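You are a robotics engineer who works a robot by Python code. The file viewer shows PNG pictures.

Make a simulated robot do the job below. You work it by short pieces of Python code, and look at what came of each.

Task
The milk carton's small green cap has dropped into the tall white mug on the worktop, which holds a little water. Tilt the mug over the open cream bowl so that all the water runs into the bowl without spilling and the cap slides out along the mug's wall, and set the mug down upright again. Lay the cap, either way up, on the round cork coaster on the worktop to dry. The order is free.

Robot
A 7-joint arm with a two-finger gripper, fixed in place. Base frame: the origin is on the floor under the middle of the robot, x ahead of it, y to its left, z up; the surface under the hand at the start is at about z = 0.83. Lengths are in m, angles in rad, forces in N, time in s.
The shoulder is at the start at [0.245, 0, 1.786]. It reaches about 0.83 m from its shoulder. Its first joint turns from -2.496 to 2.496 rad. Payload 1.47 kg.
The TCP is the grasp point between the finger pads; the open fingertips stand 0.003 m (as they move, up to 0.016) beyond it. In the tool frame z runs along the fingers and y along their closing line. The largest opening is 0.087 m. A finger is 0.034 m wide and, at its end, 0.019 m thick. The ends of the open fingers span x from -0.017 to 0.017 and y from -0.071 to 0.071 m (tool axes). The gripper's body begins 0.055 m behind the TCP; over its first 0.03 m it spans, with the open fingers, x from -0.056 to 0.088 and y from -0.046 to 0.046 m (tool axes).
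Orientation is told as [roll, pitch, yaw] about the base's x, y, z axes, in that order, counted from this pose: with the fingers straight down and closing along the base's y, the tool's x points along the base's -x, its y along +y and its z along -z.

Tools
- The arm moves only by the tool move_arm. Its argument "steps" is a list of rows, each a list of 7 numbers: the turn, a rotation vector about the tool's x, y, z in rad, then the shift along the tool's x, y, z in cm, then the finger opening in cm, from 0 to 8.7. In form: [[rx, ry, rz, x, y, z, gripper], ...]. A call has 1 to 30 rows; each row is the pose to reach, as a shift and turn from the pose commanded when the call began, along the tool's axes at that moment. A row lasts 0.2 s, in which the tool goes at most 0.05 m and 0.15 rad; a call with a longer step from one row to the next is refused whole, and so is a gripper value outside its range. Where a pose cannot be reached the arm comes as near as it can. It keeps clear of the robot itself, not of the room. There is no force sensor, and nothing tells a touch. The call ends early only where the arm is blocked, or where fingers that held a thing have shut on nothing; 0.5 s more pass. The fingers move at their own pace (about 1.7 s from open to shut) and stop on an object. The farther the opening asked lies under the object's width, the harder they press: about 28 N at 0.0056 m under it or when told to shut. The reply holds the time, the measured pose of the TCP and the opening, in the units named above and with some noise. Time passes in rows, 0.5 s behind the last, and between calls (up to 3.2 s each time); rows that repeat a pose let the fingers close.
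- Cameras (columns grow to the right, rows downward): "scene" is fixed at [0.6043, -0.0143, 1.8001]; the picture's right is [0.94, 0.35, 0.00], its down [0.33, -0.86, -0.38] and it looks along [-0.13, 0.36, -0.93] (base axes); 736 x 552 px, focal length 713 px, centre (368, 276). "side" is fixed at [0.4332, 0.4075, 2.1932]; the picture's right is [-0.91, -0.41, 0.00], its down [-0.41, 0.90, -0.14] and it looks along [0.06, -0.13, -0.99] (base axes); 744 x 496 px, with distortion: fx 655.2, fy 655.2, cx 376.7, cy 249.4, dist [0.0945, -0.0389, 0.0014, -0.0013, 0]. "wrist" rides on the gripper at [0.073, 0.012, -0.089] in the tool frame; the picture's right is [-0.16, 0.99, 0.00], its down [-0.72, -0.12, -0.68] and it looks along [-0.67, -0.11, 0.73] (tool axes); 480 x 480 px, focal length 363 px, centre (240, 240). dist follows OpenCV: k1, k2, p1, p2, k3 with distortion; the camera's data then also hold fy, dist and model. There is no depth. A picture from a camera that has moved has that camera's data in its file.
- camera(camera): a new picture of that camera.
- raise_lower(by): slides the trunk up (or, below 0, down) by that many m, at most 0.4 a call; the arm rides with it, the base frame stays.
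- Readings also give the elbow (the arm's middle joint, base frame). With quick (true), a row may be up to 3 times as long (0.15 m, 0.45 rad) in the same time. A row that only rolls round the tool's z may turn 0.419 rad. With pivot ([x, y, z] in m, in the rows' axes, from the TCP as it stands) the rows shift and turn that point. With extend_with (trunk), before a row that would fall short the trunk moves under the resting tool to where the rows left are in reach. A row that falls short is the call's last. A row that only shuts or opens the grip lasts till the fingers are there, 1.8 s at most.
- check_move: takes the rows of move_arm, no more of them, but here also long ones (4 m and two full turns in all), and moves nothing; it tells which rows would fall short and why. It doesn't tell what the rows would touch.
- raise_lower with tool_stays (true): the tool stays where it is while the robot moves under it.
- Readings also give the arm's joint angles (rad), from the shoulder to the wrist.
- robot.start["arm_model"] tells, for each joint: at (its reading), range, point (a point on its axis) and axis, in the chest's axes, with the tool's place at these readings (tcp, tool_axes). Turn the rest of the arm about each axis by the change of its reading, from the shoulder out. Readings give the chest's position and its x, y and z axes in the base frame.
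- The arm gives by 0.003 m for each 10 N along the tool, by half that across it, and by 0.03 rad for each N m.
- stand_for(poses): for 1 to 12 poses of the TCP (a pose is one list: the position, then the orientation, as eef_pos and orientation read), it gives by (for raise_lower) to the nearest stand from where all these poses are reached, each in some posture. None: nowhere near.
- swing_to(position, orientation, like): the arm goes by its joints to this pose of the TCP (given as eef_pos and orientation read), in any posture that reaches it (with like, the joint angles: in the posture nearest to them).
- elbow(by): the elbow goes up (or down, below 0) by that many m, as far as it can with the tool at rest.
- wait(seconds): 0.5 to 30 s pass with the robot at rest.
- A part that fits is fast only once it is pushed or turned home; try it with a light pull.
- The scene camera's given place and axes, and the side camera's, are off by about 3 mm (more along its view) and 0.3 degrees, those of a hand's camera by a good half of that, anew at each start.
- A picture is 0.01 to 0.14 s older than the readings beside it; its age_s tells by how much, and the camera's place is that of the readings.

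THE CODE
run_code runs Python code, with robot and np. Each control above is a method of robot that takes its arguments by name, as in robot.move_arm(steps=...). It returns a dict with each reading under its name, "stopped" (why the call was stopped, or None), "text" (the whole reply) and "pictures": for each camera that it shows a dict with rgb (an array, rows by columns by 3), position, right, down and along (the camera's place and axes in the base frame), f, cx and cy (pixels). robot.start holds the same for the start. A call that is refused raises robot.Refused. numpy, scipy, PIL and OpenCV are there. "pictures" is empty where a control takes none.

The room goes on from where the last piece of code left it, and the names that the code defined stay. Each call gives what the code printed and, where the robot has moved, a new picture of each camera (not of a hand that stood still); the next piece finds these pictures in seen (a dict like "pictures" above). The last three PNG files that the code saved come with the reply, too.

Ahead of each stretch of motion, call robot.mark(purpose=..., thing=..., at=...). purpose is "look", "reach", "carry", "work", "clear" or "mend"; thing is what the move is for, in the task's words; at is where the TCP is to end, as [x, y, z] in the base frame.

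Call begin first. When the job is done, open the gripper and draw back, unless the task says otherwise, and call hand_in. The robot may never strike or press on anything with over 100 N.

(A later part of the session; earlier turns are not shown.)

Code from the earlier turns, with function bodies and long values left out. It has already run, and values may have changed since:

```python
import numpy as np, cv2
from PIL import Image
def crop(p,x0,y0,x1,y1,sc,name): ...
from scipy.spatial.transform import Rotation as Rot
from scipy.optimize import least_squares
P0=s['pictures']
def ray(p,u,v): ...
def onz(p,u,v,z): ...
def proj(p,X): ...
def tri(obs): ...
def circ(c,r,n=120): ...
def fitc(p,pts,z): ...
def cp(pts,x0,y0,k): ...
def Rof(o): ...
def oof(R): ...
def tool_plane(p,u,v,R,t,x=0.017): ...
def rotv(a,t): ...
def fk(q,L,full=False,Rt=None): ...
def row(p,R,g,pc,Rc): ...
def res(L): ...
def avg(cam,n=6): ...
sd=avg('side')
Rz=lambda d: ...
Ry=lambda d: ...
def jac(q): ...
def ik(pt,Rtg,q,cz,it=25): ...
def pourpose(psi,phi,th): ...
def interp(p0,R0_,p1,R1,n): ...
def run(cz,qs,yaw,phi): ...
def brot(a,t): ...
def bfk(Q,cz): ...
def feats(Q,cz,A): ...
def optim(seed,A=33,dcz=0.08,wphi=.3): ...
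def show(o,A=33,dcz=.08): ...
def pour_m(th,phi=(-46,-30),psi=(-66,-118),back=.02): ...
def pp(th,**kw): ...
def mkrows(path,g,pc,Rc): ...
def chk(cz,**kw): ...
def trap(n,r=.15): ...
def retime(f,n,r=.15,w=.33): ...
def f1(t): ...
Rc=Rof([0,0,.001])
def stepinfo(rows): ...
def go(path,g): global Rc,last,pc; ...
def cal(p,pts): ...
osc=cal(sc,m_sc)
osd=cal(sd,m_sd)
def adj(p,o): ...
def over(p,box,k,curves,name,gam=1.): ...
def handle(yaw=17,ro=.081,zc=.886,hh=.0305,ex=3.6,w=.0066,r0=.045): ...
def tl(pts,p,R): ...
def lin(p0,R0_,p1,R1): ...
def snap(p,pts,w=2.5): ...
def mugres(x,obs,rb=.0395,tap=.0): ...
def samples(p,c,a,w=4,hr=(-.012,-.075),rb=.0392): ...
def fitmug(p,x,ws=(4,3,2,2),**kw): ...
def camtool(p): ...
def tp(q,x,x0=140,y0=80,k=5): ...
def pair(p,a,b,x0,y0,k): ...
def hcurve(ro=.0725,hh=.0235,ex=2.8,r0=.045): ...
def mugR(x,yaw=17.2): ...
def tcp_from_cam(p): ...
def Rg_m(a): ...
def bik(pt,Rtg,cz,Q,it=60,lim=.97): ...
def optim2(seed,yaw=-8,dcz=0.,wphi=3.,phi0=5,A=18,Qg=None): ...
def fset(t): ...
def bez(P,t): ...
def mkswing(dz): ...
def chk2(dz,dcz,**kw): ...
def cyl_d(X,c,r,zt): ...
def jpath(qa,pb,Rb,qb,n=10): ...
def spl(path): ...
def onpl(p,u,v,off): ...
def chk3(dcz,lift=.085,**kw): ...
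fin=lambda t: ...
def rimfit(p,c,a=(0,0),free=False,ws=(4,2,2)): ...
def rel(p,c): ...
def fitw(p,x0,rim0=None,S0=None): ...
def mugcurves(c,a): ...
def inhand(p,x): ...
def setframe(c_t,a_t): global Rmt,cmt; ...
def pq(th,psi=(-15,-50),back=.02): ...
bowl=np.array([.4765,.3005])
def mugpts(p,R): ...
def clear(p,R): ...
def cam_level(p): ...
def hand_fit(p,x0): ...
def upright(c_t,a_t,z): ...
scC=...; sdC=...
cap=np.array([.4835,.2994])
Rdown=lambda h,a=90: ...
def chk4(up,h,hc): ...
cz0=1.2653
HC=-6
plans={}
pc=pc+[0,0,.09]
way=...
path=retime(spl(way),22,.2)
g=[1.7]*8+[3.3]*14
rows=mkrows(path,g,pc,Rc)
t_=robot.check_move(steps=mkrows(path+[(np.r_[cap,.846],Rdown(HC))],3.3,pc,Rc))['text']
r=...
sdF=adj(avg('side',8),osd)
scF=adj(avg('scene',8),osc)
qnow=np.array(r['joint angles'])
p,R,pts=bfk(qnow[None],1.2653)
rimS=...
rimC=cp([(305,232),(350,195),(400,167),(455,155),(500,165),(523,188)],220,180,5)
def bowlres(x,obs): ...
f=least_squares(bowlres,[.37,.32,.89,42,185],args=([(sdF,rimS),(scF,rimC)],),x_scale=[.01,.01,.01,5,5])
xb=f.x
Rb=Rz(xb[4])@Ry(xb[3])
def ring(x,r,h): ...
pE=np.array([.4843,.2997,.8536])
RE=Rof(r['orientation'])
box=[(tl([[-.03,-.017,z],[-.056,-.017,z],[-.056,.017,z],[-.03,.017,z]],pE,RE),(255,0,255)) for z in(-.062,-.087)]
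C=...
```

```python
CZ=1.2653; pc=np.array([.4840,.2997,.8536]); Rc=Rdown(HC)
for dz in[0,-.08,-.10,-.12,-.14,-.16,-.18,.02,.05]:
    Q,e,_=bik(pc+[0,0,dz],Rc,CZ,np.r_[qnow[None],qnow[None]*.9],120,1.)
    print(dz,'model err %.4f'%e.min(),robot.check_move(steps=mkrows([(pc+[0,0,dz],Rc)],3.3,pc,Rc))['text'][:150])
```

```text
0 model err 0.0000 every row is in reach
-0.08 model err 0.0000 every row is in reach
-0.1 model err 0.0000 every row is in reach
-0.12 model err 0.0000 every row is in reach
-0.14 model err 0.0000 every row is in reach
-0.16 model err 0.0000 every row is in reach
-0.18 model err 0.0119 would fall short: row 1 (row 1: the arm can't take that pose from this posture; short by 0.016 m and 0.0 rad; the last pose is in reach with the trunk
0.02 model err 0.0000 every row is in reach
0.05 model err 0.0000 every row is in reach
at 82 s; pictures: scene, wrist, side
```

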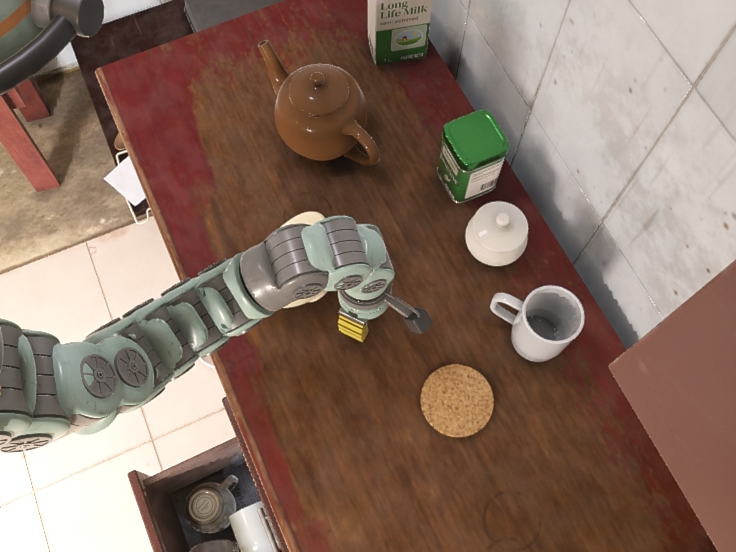

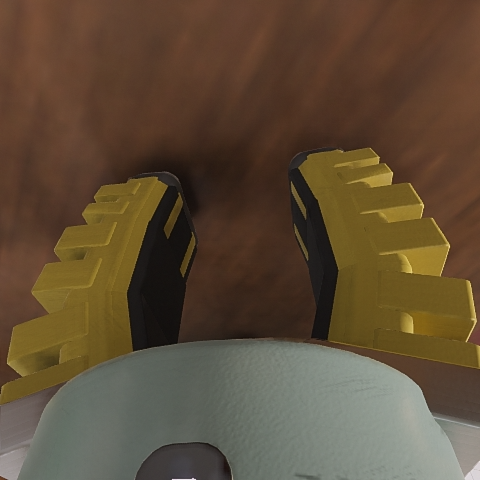

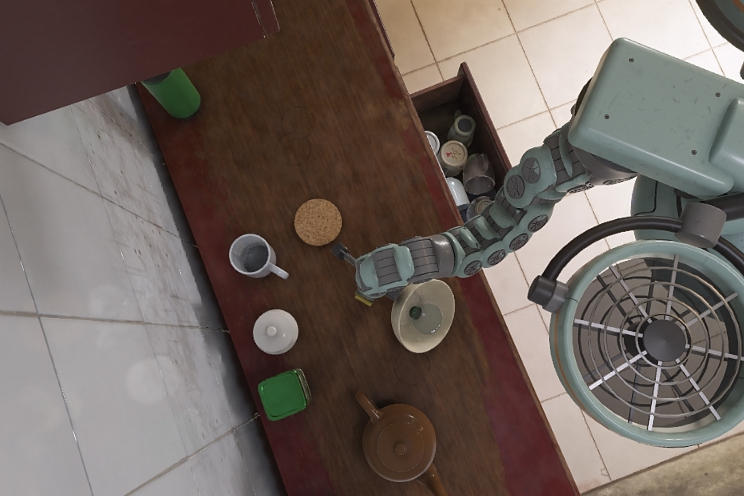

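```python
def safe_go(path,g):
    assert np.linalg.norm(np.array(r['eef_pos'])-pc)<.005,'pose mismatch'
    t_=robot.check_move(steps=mkrows(path,g,pc,Rc))['text']; assert t_.startswith('every'),t_
    return go(path,g)
p1_=pc+[.016,.004,0]
robot.mark(purpose='mend',thing='open cream bowl',at=list(map(float,p1_)))
r=safe_go(retime(lin(pc,Rc,p1_,Rdown(-4,89)),7,.3),3.3)
sdF=adj(avg('side',5),osd); scF=adj(avg('scene',5),osc)
over(sdF,(325,225,475,365),8,[(ring(xb,.0759,0),(0,200,0))],'a.png',.6); over(scF,(220,180,450,370),5,[(ring(xb,.0759,0),(0,200,0))],'b.png',.7)
```

```text
time: 84.1
eef_pos: [0.4995, 0.3013, 0.8522]
orientation: [0.002, 0.016, 3.071]
finger_gap: 0.0346
joint angles: [-0.431, 0.182, -0.422, 0.325, -0.761, -0.637, -2.431]
elbow: [0.3645, 0.2056, 1.0524]
joints allow a turn about the tool's z of: [5.411, -0.524]
trunk travel left (down, up): [-0.641, 0.599]
chest position: [0.0002, 0.0003, 1.265]
chest axes: [[1.0, 0.0, 0.0], [0.0, 1.0, 0.0], [0.0, 0.0, 1.0]]
err [-0.0005 -0.0024 -0.0014] [-0.0019  0.0016 -0.0008]
at 85 s; pictures: scene, wrist, side, a.png, b.png
```

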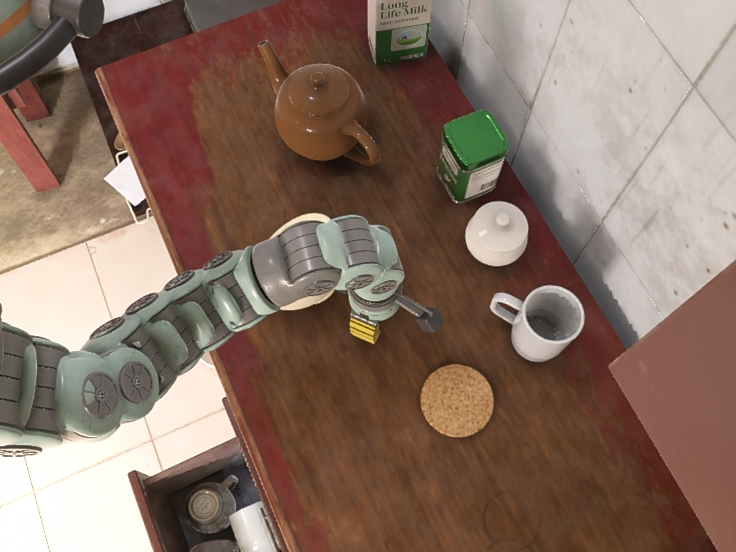

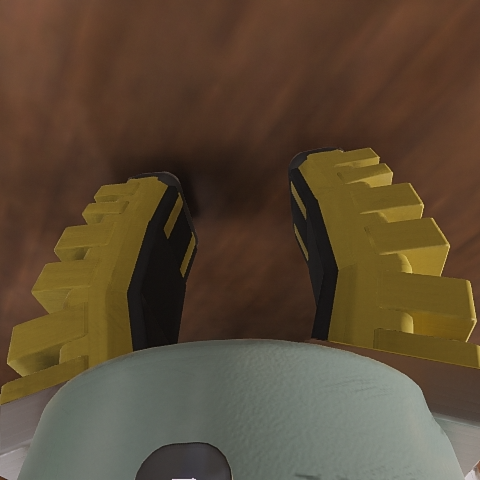

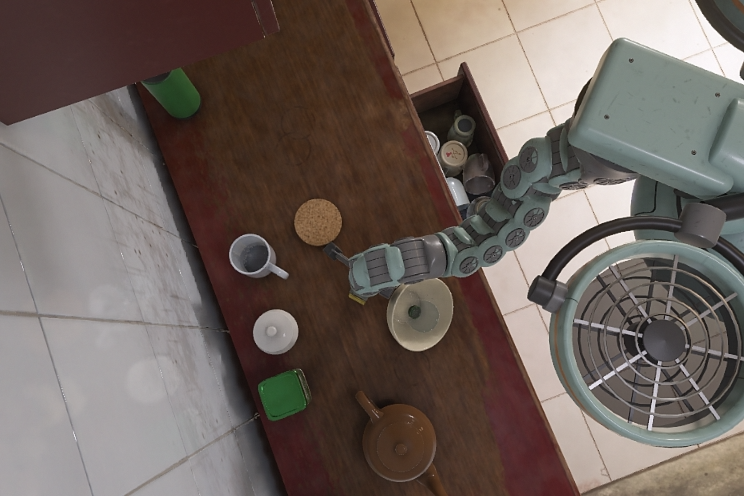

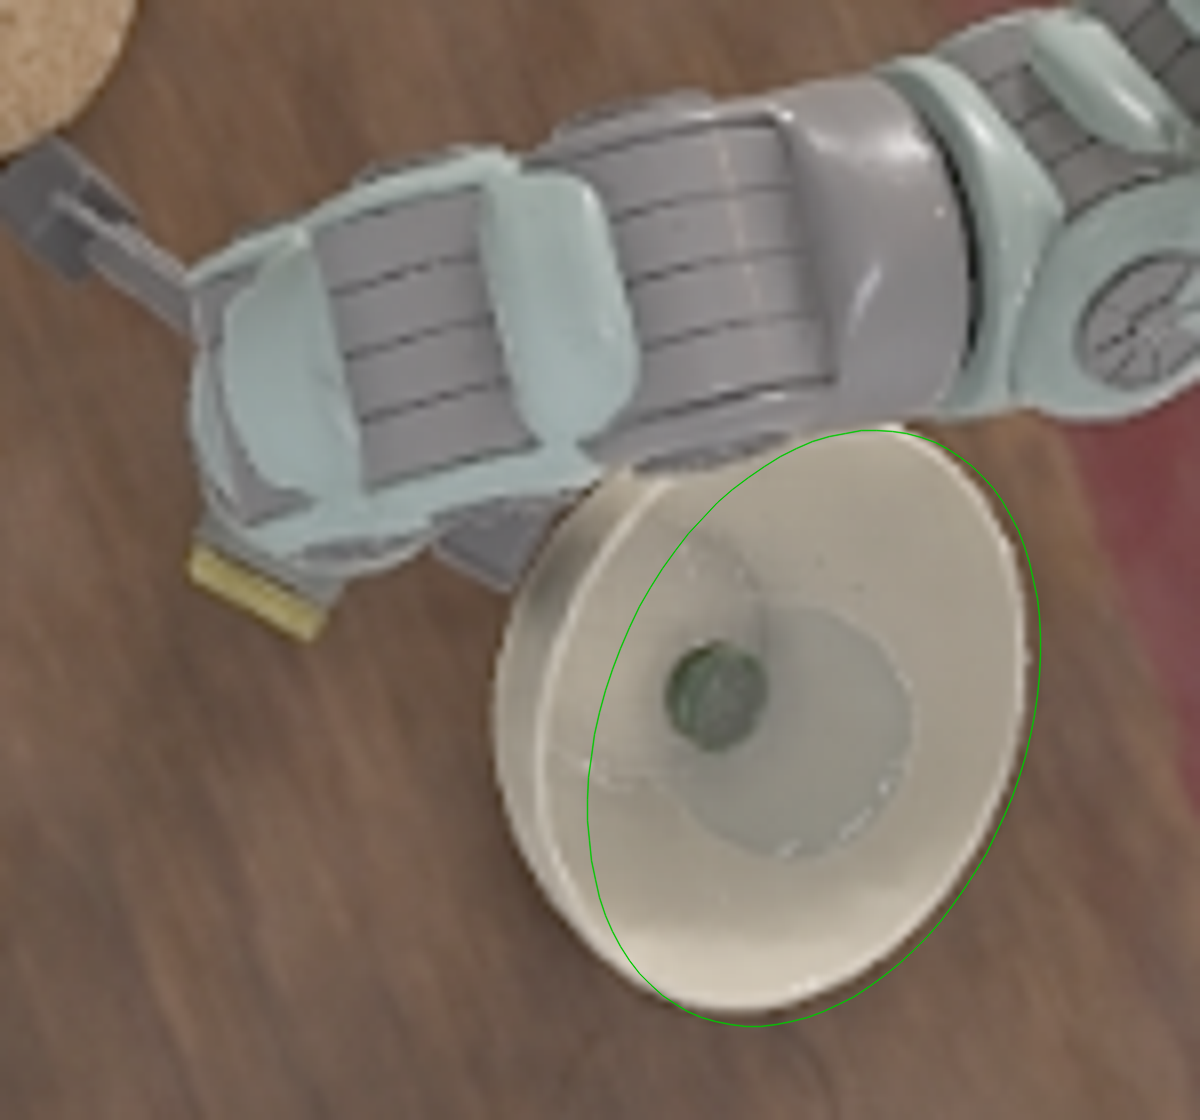

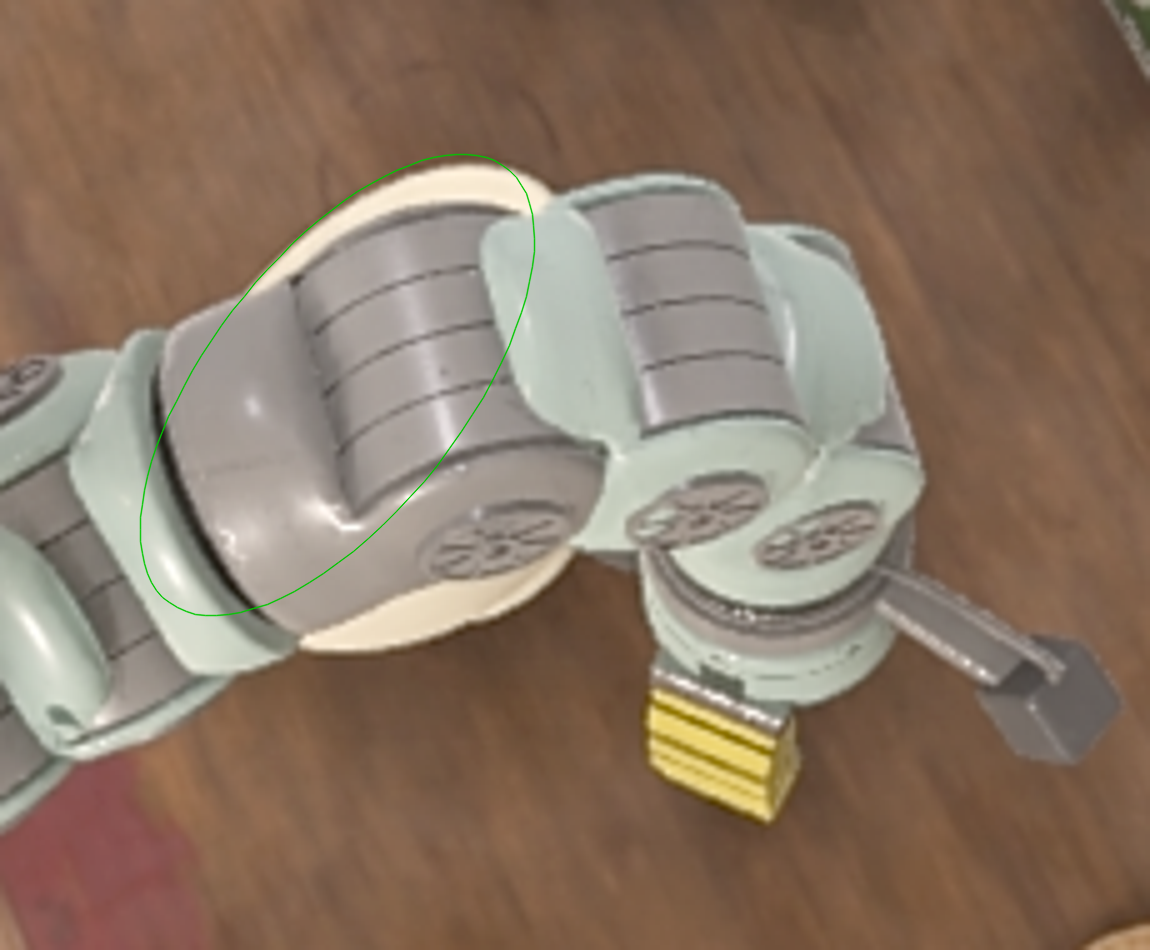

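```python
rimS=cp([(900,428),(965,472),(1012,560),(1027,660),(1003,785),(940,900),(850,980),(740,1010),(650,982),(580,905),(537,790),(541,680),(585,570),(655,478)],325,225,8)
rimC=cp([(255,285),(320,225),(400,180),(470,165),(520,173),(550,193)],220,180,5)
f=least_squares(bowlres,xb,args=([(sdF,rimS),(scF,rimC)],),x_scale=[.01,.01,.01,5,5]); xb2=f.x; print(xb2,f.fun.round(1))
Rb=Rz(xb2[4])@Ry(xb2[3]); hi=xb2[:3]+Rb@[-.0759,0,0]; print('high rim',hi,'foot edge',xb2[:3]+Rb@[.036,0,-.062])
corner_t=np.array([-.056,0,-.062]); c0=pc+Rc@corner_t; print('box corner',c0)
az=float(np.clip(xb2[4]-180,-10,5)); d=Rz(az)@[1,0,0]; n_=Rz(az)@[0,1,0]; side=float(np.clip((hi-c0)@n_+.001,-.015,.015)); print(az,side)
z0=pc[2]
def fback(t):
    u=min(1,t/.7); u=u*u*(3-2*u); R=Rdown(-4+(az+4)*u,89-19*u); p=c0+.06*t*d+side*u*n_-R@corner_t; p[2]=z0+.002*u; return p,R
path=[fback(t) for t in trap(24,.15)]
robot.mark(purpose='mend',thing='open cream bowl',at=list(map(float,path[-1][0])))
r=safe_go(path,3.3)
sdF=adj(avg('side',5),osd); scF=adj(avg('scene',5),osc)
over(sdF,(325,225,475,365),8,[],'a.png',.6); over(scF,(220,180,450,370),5,[],'b.png',.7)
```

```text
[  0.3705   0.3196   0.8982  37.7337 179.8748] [-1.6 -0.1  0.1  0.4 -0.3 -0.4 -0.  -0.1 -0.9 -1.7  0.3  1.  -0.3 -0.5  0.2  0.1 -0.2 -0.1  0.3  0.4]
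high rim [0.4305 0.3194 0.9447] foot edge [0.3799 0.3196 0.8271]
box corner [0.4431 0.3077 0.9146]
-0.12517980023071118 0.012739232486535922
time: 89.6
eef_pos: [0.576, 0.3202, 0.8554]
orientation: [-0.004, 0.348, 3.135]
finger_gap: 0.0346
joint angles: [-0.382, 0.216, -0.407, 0.25, -0.878, -0.513, -2.361]
elbow: [0.3853, 0.2079, 1.053]
joints allow a turn about the tool's z of: [5.236, -1.222]
trunk travel left (down, up): [-0.641, 0.599]
chest position: [0.0002, 0.0003, 1.265]
chest axes: [[1.0, 0.0, -0.0001], [0.0, 1.0, 0.0], [0.0001, 0.0, 1.0]]
err [-0.0009  0.0001 -0.0002] [ 0.0038  0.001  -0.003 ]
at 90 s; pictures: scene, wrist, side, a.png, b.png
```

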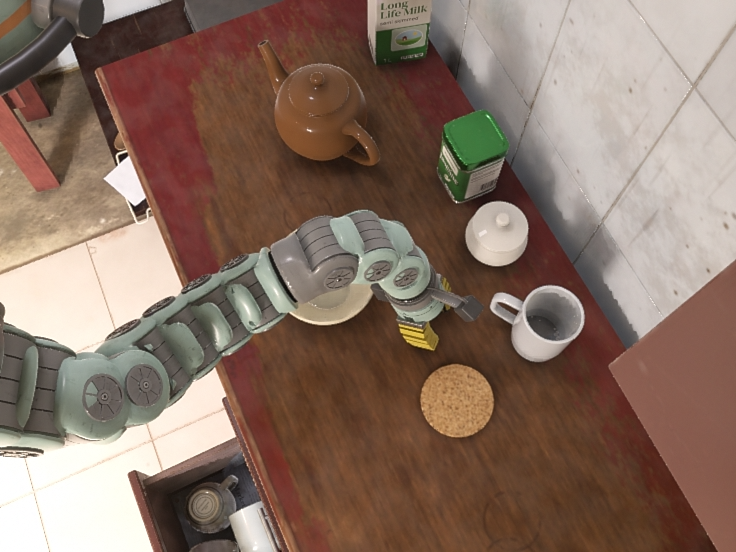

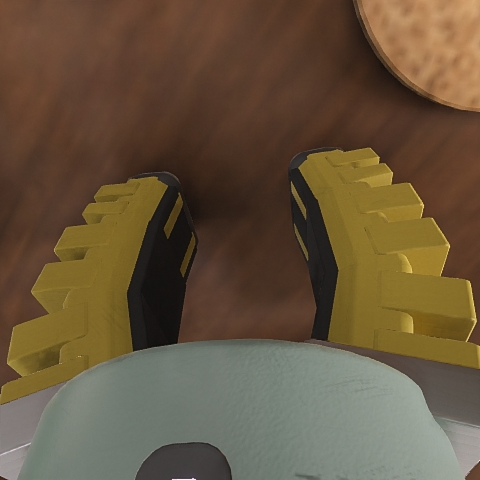

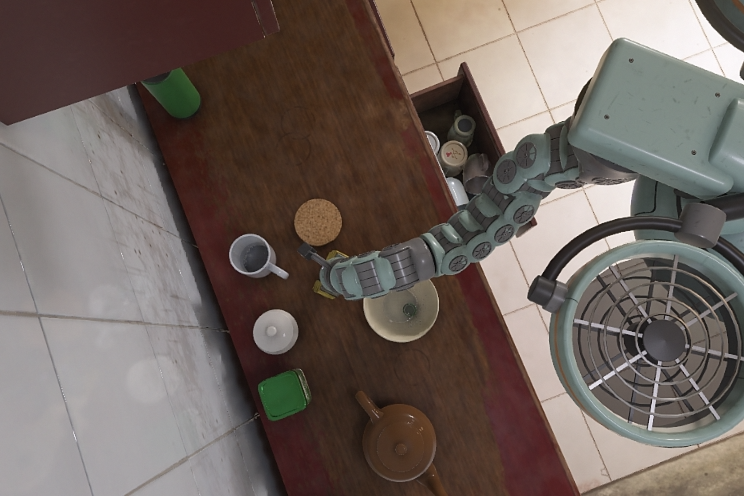

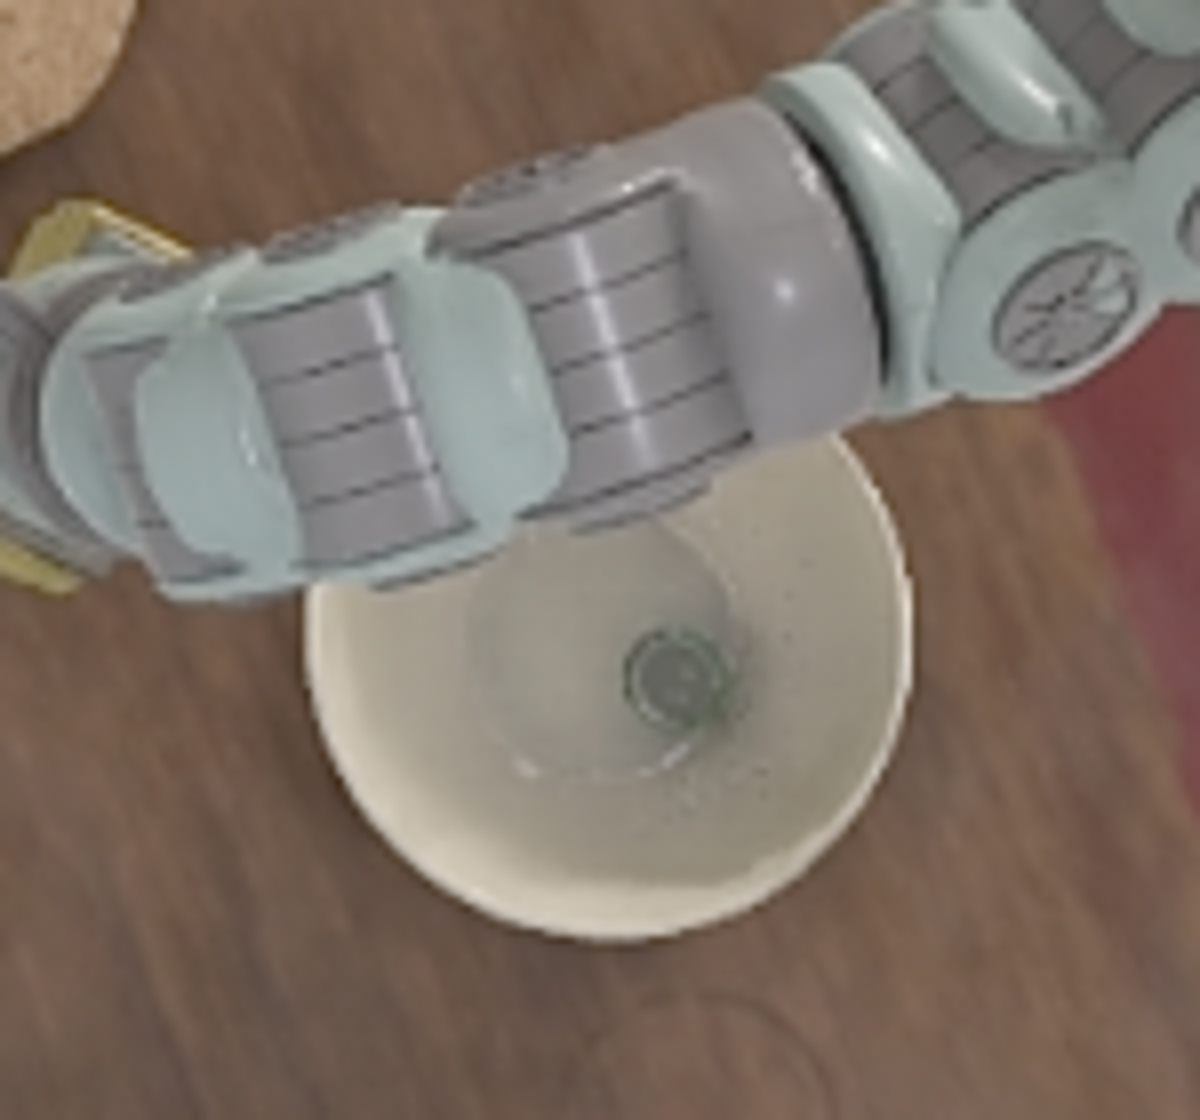

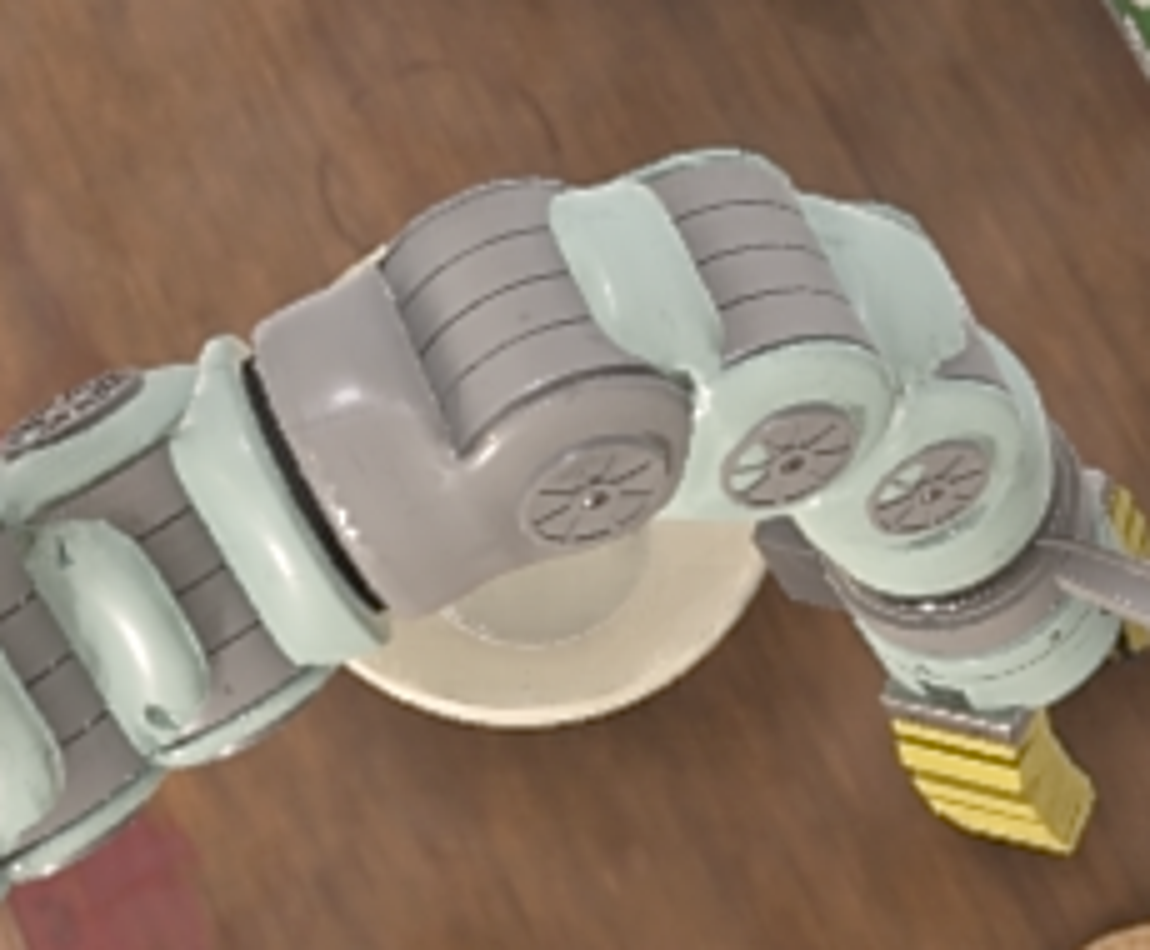

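```python
sdF=adj(avg('side',10),osd); scF=adj(avg('scene',10),osc)
rimS=cp([(840,435),(890,520),(914,630),(885,765),(810,865),(710,924),(610,940),(490,915),(390,845),(325,745),(304,640)],325,225,8)
rimC=cp([(345,665),(420,708),(520,728),(620,712),(700,660),(762,575),(380,248)],220,180,5)
f=least_squares(lambda y:bowlres(np.r_[y,0,0],[(sdF,rimS),(scF,rimC)]),[.416,.32,.888]); print(f.x,f.fun.round(1)); bowl2=f.x[:2]; print('moved',np.linalg.norm(bowl2-bowl))
def cr(p,c,h=42,k=8,g=1.7): return cv2.resize(np.clip(p['rgb'][c[1]-h:c[1]+h,c[0]-h:c[0]+h]*g,0,255).astype(np.uint8),None,fx=k,fy=k,interpolation=cv2.INTER_CUBIC)
Image.fromarray(np.hstack([cr(sd,(378,283),k=6),cr(sdC,(378,283),k=6),cr(sdF,(401,304),k=6)])).save('a.png')
Image.fromarray(np.hstack([cr(sdC,(400,305),85,4,2.6),cr(sdF,(400,305),85,4,2.6)])).save('b.png')
Image.fromarray(np.hstack([cr(scC,(330,290),115,3,1.5),cr(scF,(330,290),115,3,1.5)])).save('c.png')
```

```text
[0.4183 0.3197 0.8894] [-0.5 -0.8 -0.4 -0.4 -0.2  0.1 -0.   0.  -0.1  0.1 -0.1 -0.4  0.2  1.3  1.9  0.1 -1.9  2.1]
moved 0.06130409432320385
at 95 s; pictures: a.png, b.png, c.png
```

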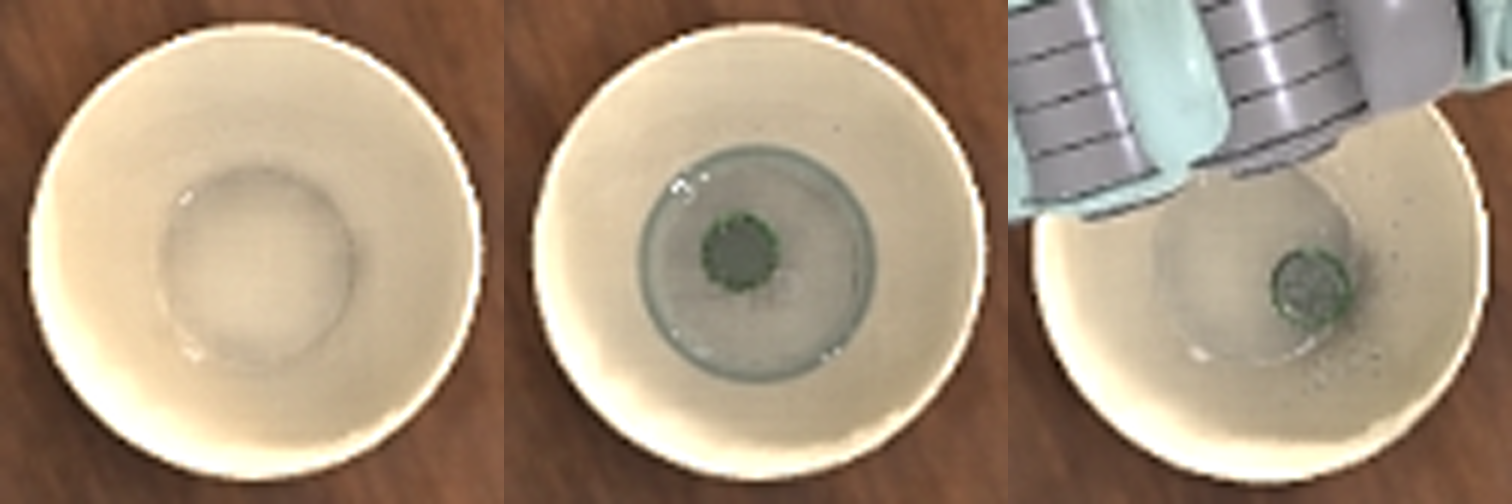

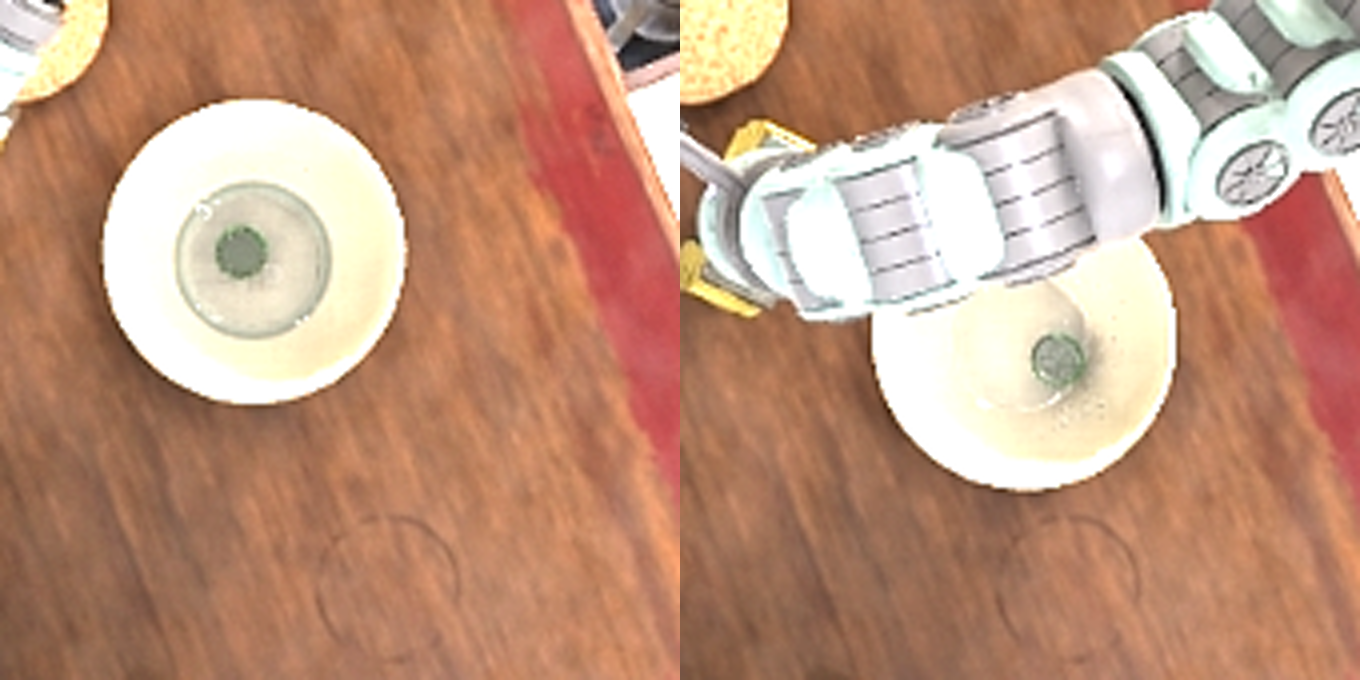

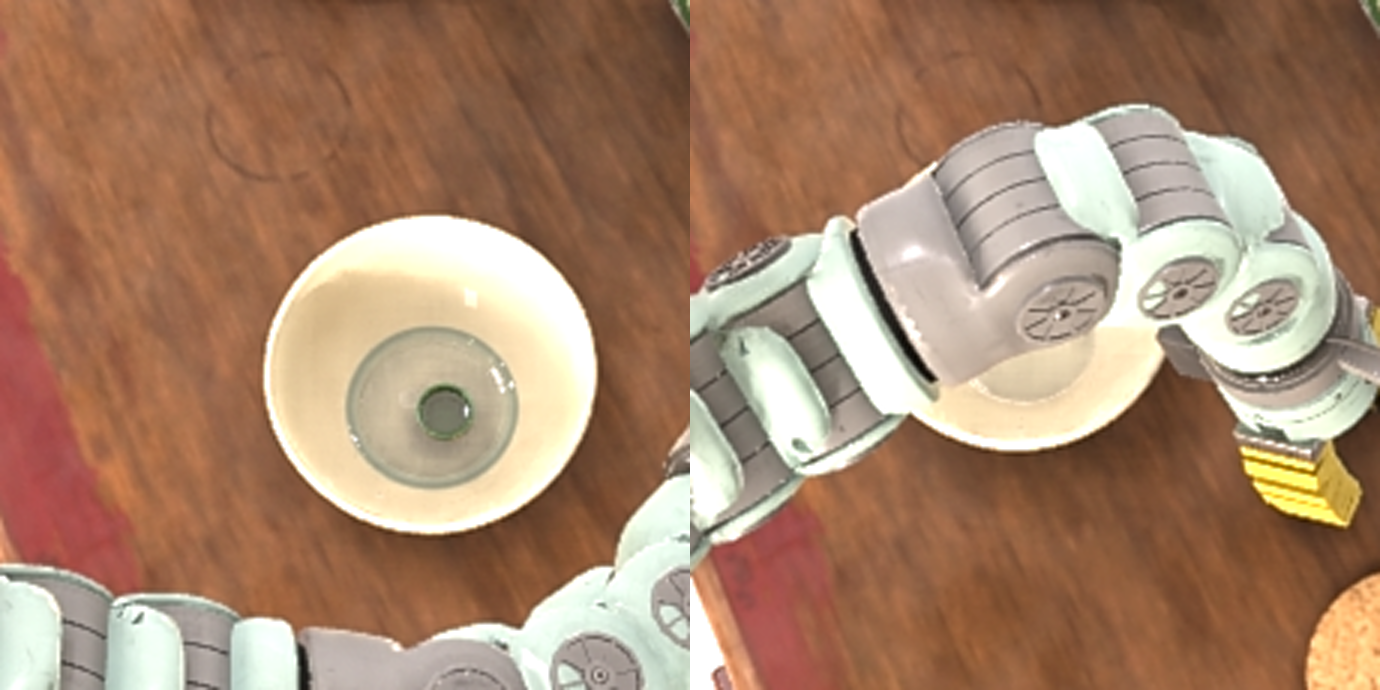

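```python
def bowlfit(x,cams,free=True):
    x=np.array(x,float)
    for w in(3,2,1.5):
        obs=[]
        for p,(a0,a1) in cams:
            t=np.radians(np.linspace(a0,a1,50)); Rb=Rot.from_rotvec([x[3],x[4],0]).as_matrix(); U=proj(p,np.c_[.0759*np.cos(t),.0759*np.sin(t),0*t]@Rb.T+x[:3]); obs.append((p,snap(p,U,w)))
        def res(y):
            a=Rot.from_rotvec([y[3],y[4],0]).as_matrix()[:,2]; o=[]
            for p,U in obs:
                for u,v in U:
                    d=ray(p,u,v); X=p['position']+d*((y[:3]-p['position'])@a)/(d@a); o.append(1000*(np.linalg.norm(X-y[:3])-y[5]))
            return np.r_[o,(0 if free else 1e4)*y[3:5]]
        f=least_squares(res,np.r_[x[:5],.0755],loss='cauchy',f_scale=.4,x_scale=[.01]*3+[.1,.1,.01]); x=f.x
    return x,np.median(np.abs(f.fun))
print(bowlfit([*bowl2,.889,0,0],[(sdF,(35,225)),(scF,(250,350))]))
print(bowlfit([*bowl,.889,0,0],[(adj(sdC,osd),(35,225)),(adj(scC,osc),(250,350))]),bowlfit([*bowl,.889,0,0],[(adj(sdC,osd),(0,355)),(adj(scC,osc),(0,355))]))
ims=[]
for k in range(3):
    p=avg('side',4); a=p['rgb'][274:344,366:436].astype(float); ims.append(cv2.resize(np.clip((a-75)*4,0,255).astype(np.uint8),None,fx=7,fy=7,interpolation=cv2.INTER_CUBIC))
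Image.fromarray(np.hstack(ims)).save('a.png')
over(scF,(280,260,400,335),11,[],'b.png',1.2)
```

```text
(array([0.4176, 0.3205, 0.8899, 0.1104, 0.0706, 0.0749]), np.float64(0.15772093148394561))
(array([0.4757, 0.3009, 0.8898, 0.1087, 0.0556, 0.0749]), np.float64(0.14212061548152938)) (array([0.4763, 0.2998, 0.8923, 0.0301, 0.0105, 0.0754]), np.float64(0.16736713015818444))
at 99 s; pictures: a.png, b.png
```

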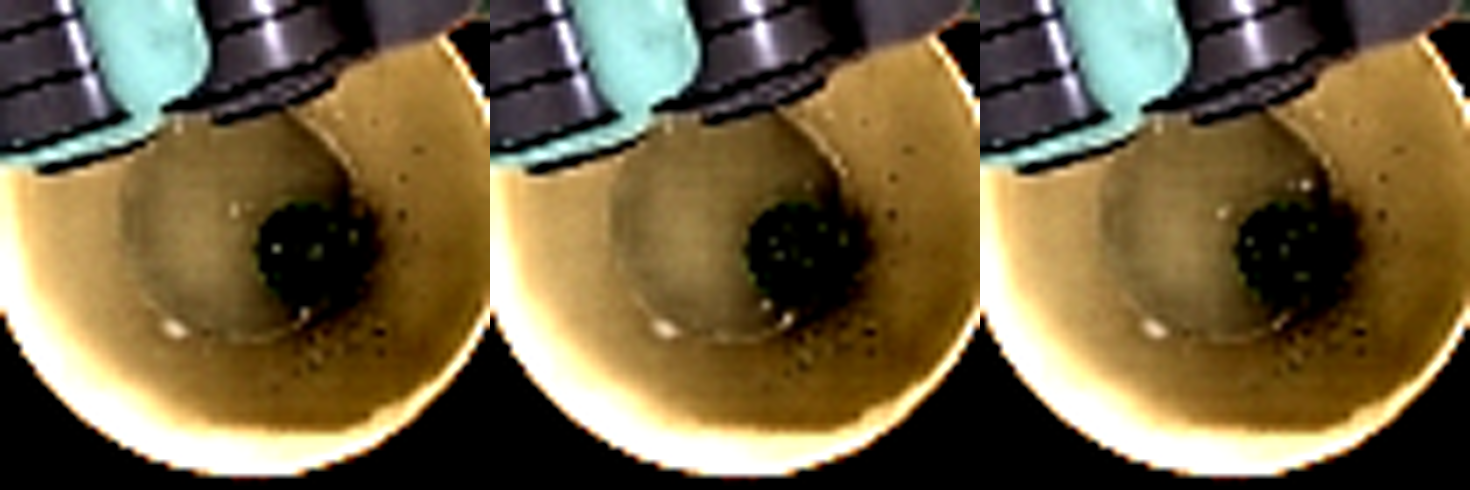

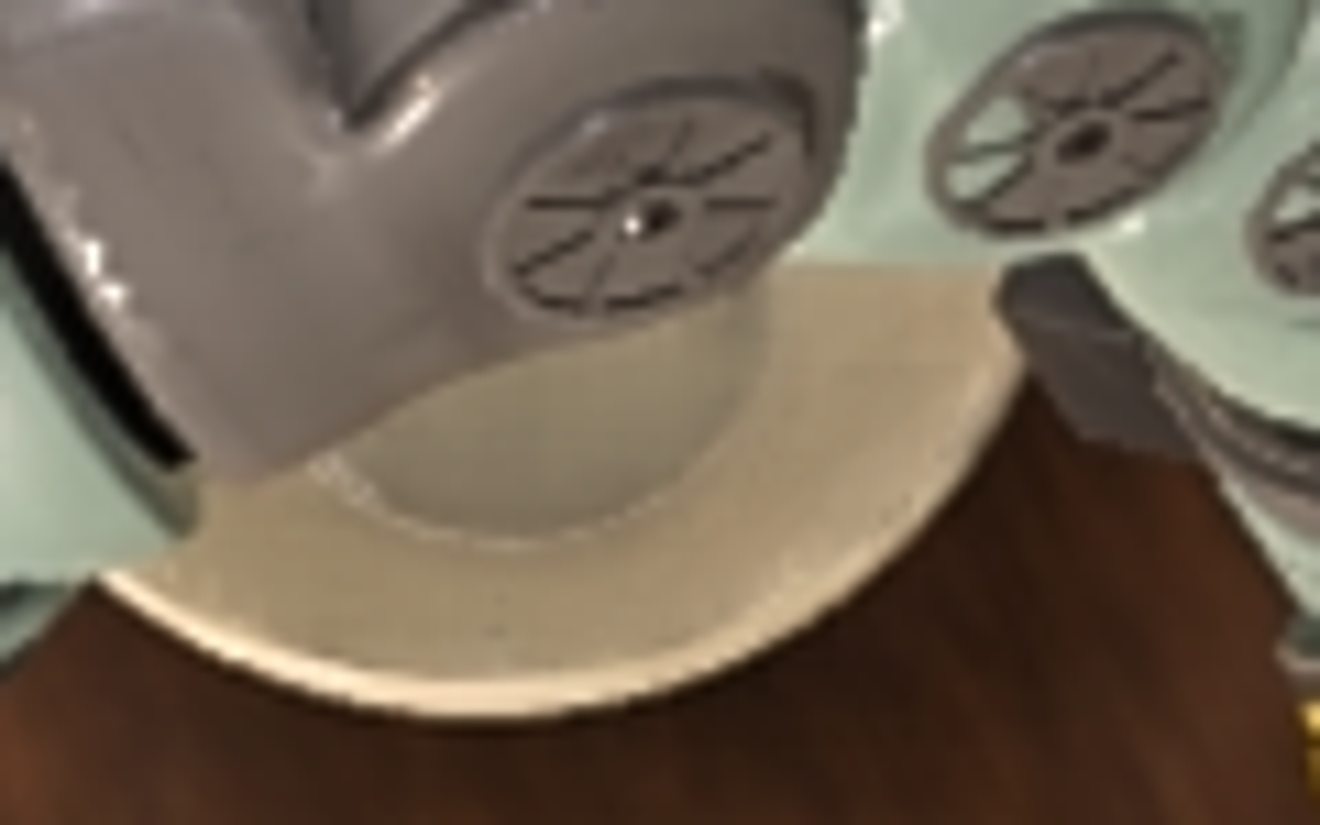

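```python
robot.mark(purpose='mend',thing='open cream bowl',at=list(map(float,pc+[0,0,.09])))
r=robot.raise_lower(by=.09); print(r['stopped']); print(r['text'])
```

```text
None
time: 101.1
eef_pos: [0.5753, 0.3194, 0.9439]
orientation: [0.0, 0.346, 3.139]
finger_gap: 0.0346
joint angles: [-0.384, 0.216, -0.405, 0.248, -0.876, -0.511, -2.361]
elbow: [0.3861, 0.2082, 1.1428]
trunk travel left (down, up): [-0.731, 0.509]
chest position: [-0.0008, -0.0007, 1.355]
chest axes: [[1.0, 0.0, -0.0001], [0.0, 1.0, 0.0], [0.0001, 0.0, 1.0]]
at 101 s; pictures: scene, wrist, side
```

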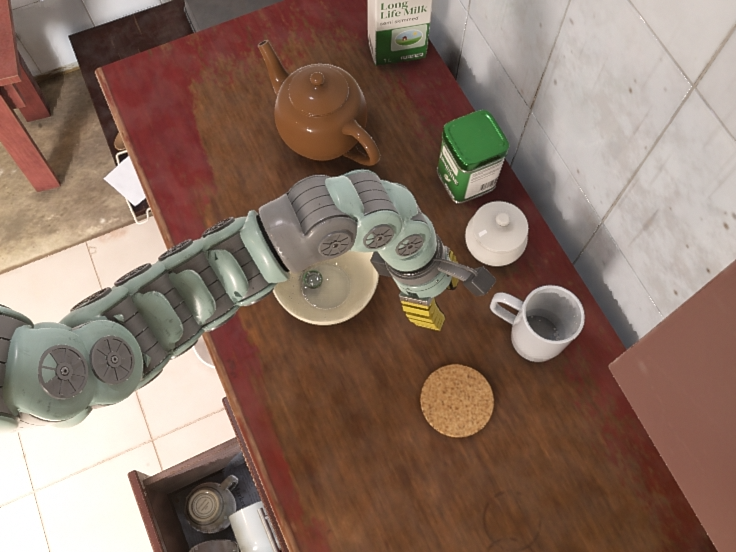

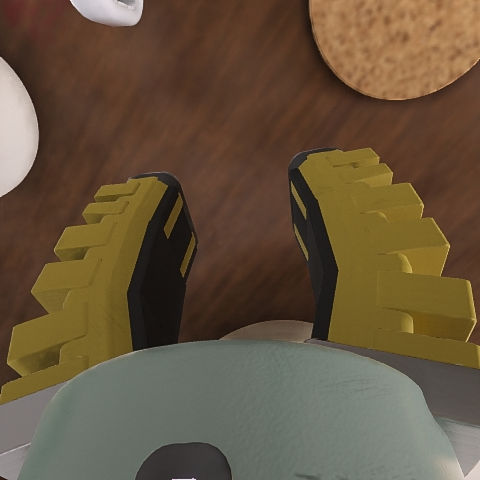

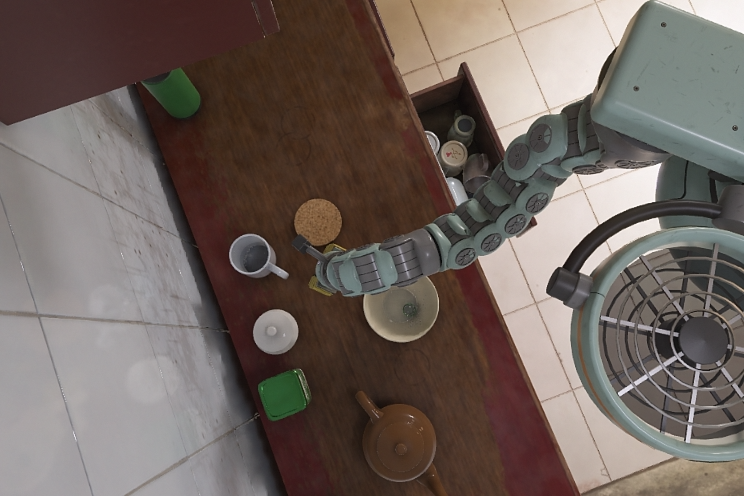

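```python
pc=np.array([.5757,.3196,.9445]); CZ=1.355
sdG=adj(avg('side',5),osd); scG=adj(avg('scene',5),osc)
over(scG,(270,235,385,330),9,[],'b.png')
cap3,e=tri([(scG,312.3,280),(sdG,409.6,310.1)]); print(cap3,e,cap3[:2]-bowl2)
cap=cap3[:2]; u=bowl2-cap; HC=float(np.degrees(np.arctan2(u[1],u[0]))); print('heading',HC); HC=float(np.clip(HC,-25,5))
pa=np.r_[cap+Rz(HC)[:2,0]*.0083,.912]
pm=np.array([.545,.321,.942]); Rm_=Rdown(HC*.3,76)
leg2=retime(spl([(pm,Rm_),(np.array([.47,.322,.935]),Rdown(HC*.7,85)),(pa,Rdown(HC))]),10,.3)
print(robot.check_move(steps=mkrows([(pm,Rm_)]+leg2+[(np.r_[pa[:2],.848],Rdown(HC))],3.3,pc,Rc))['text'])
robot.mark(purpose='reach',thing='small green cap',at=[float(pa[0]),float(pa[1]),.85])
r=safe_go(retime(lin(pc,Rc,pm,Rm_),3,.3),3.3)
r=safe_go(leg2,3.3); wG=avg('wrist',5); over(wG,(110,0,370,260),5,[],'a.png',.9)
```

```text
[0.3963 0.321  0.8393] [array([ 0.3, -0. ]), array([ 0.2, -0. ])] [-0.022   0.0013]
heading -3.284184967836471
every row is in reach
time: 106.7
eef_pos: [0.546, 0.3206, 0.9421]
orientation: [-0.004, 0.244, 3.126]
finger_gap: 0.0346
joint angles: [-0.384, 0.206, -0.433, 0.262, -0.866, -0.545, -2.365]
elbow: [0.374, 0.2098, 1.146]
joints allow a turn about the tool's z of: [5.236, -0.873]
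trunk travel left (down, up): [-0.731, 0.509]
chest position: [-0.0007, -0.0006, 1.355]
chest axes: [[1.0, 0.0, 0.0001], [0.0, 1.0, 0.0001], [-0.0001, -0.0001, 1.0]]
err [ 0.001  -0.0004  0.0001] [0.0039 0.0003 0.0026]
time: 109.1
eef_pos: [0.4054, 0.3193, 0.9117]
orientation: [-0.005, 0.003, 3.093]
finger_gap: 0.0346
joint angles: [-0.569, 0.101, -0.522, 0.344, -1.0, -0.59, -2.351]
elbow: [0.2811, 0.209, 1.1313]
joints allow a turn about the tool's z of: [5.236, -0.698]
trunk travel left (down, up): [-0.731, 0.509]
chest position: [-0.0008, -0.0007, 1.355]
chest axes: [[1.0, 0.0, -0.0001], [0.0, 1.0, -0.0001], [0.0001, 0.0001, 1.0]]
err [ 0.0008 -0.0012 -0.0003] [ 0.0048 -0.0033  0.0087]
at 109 s; pictures: scene, wrist, side, b.png, a.png
```

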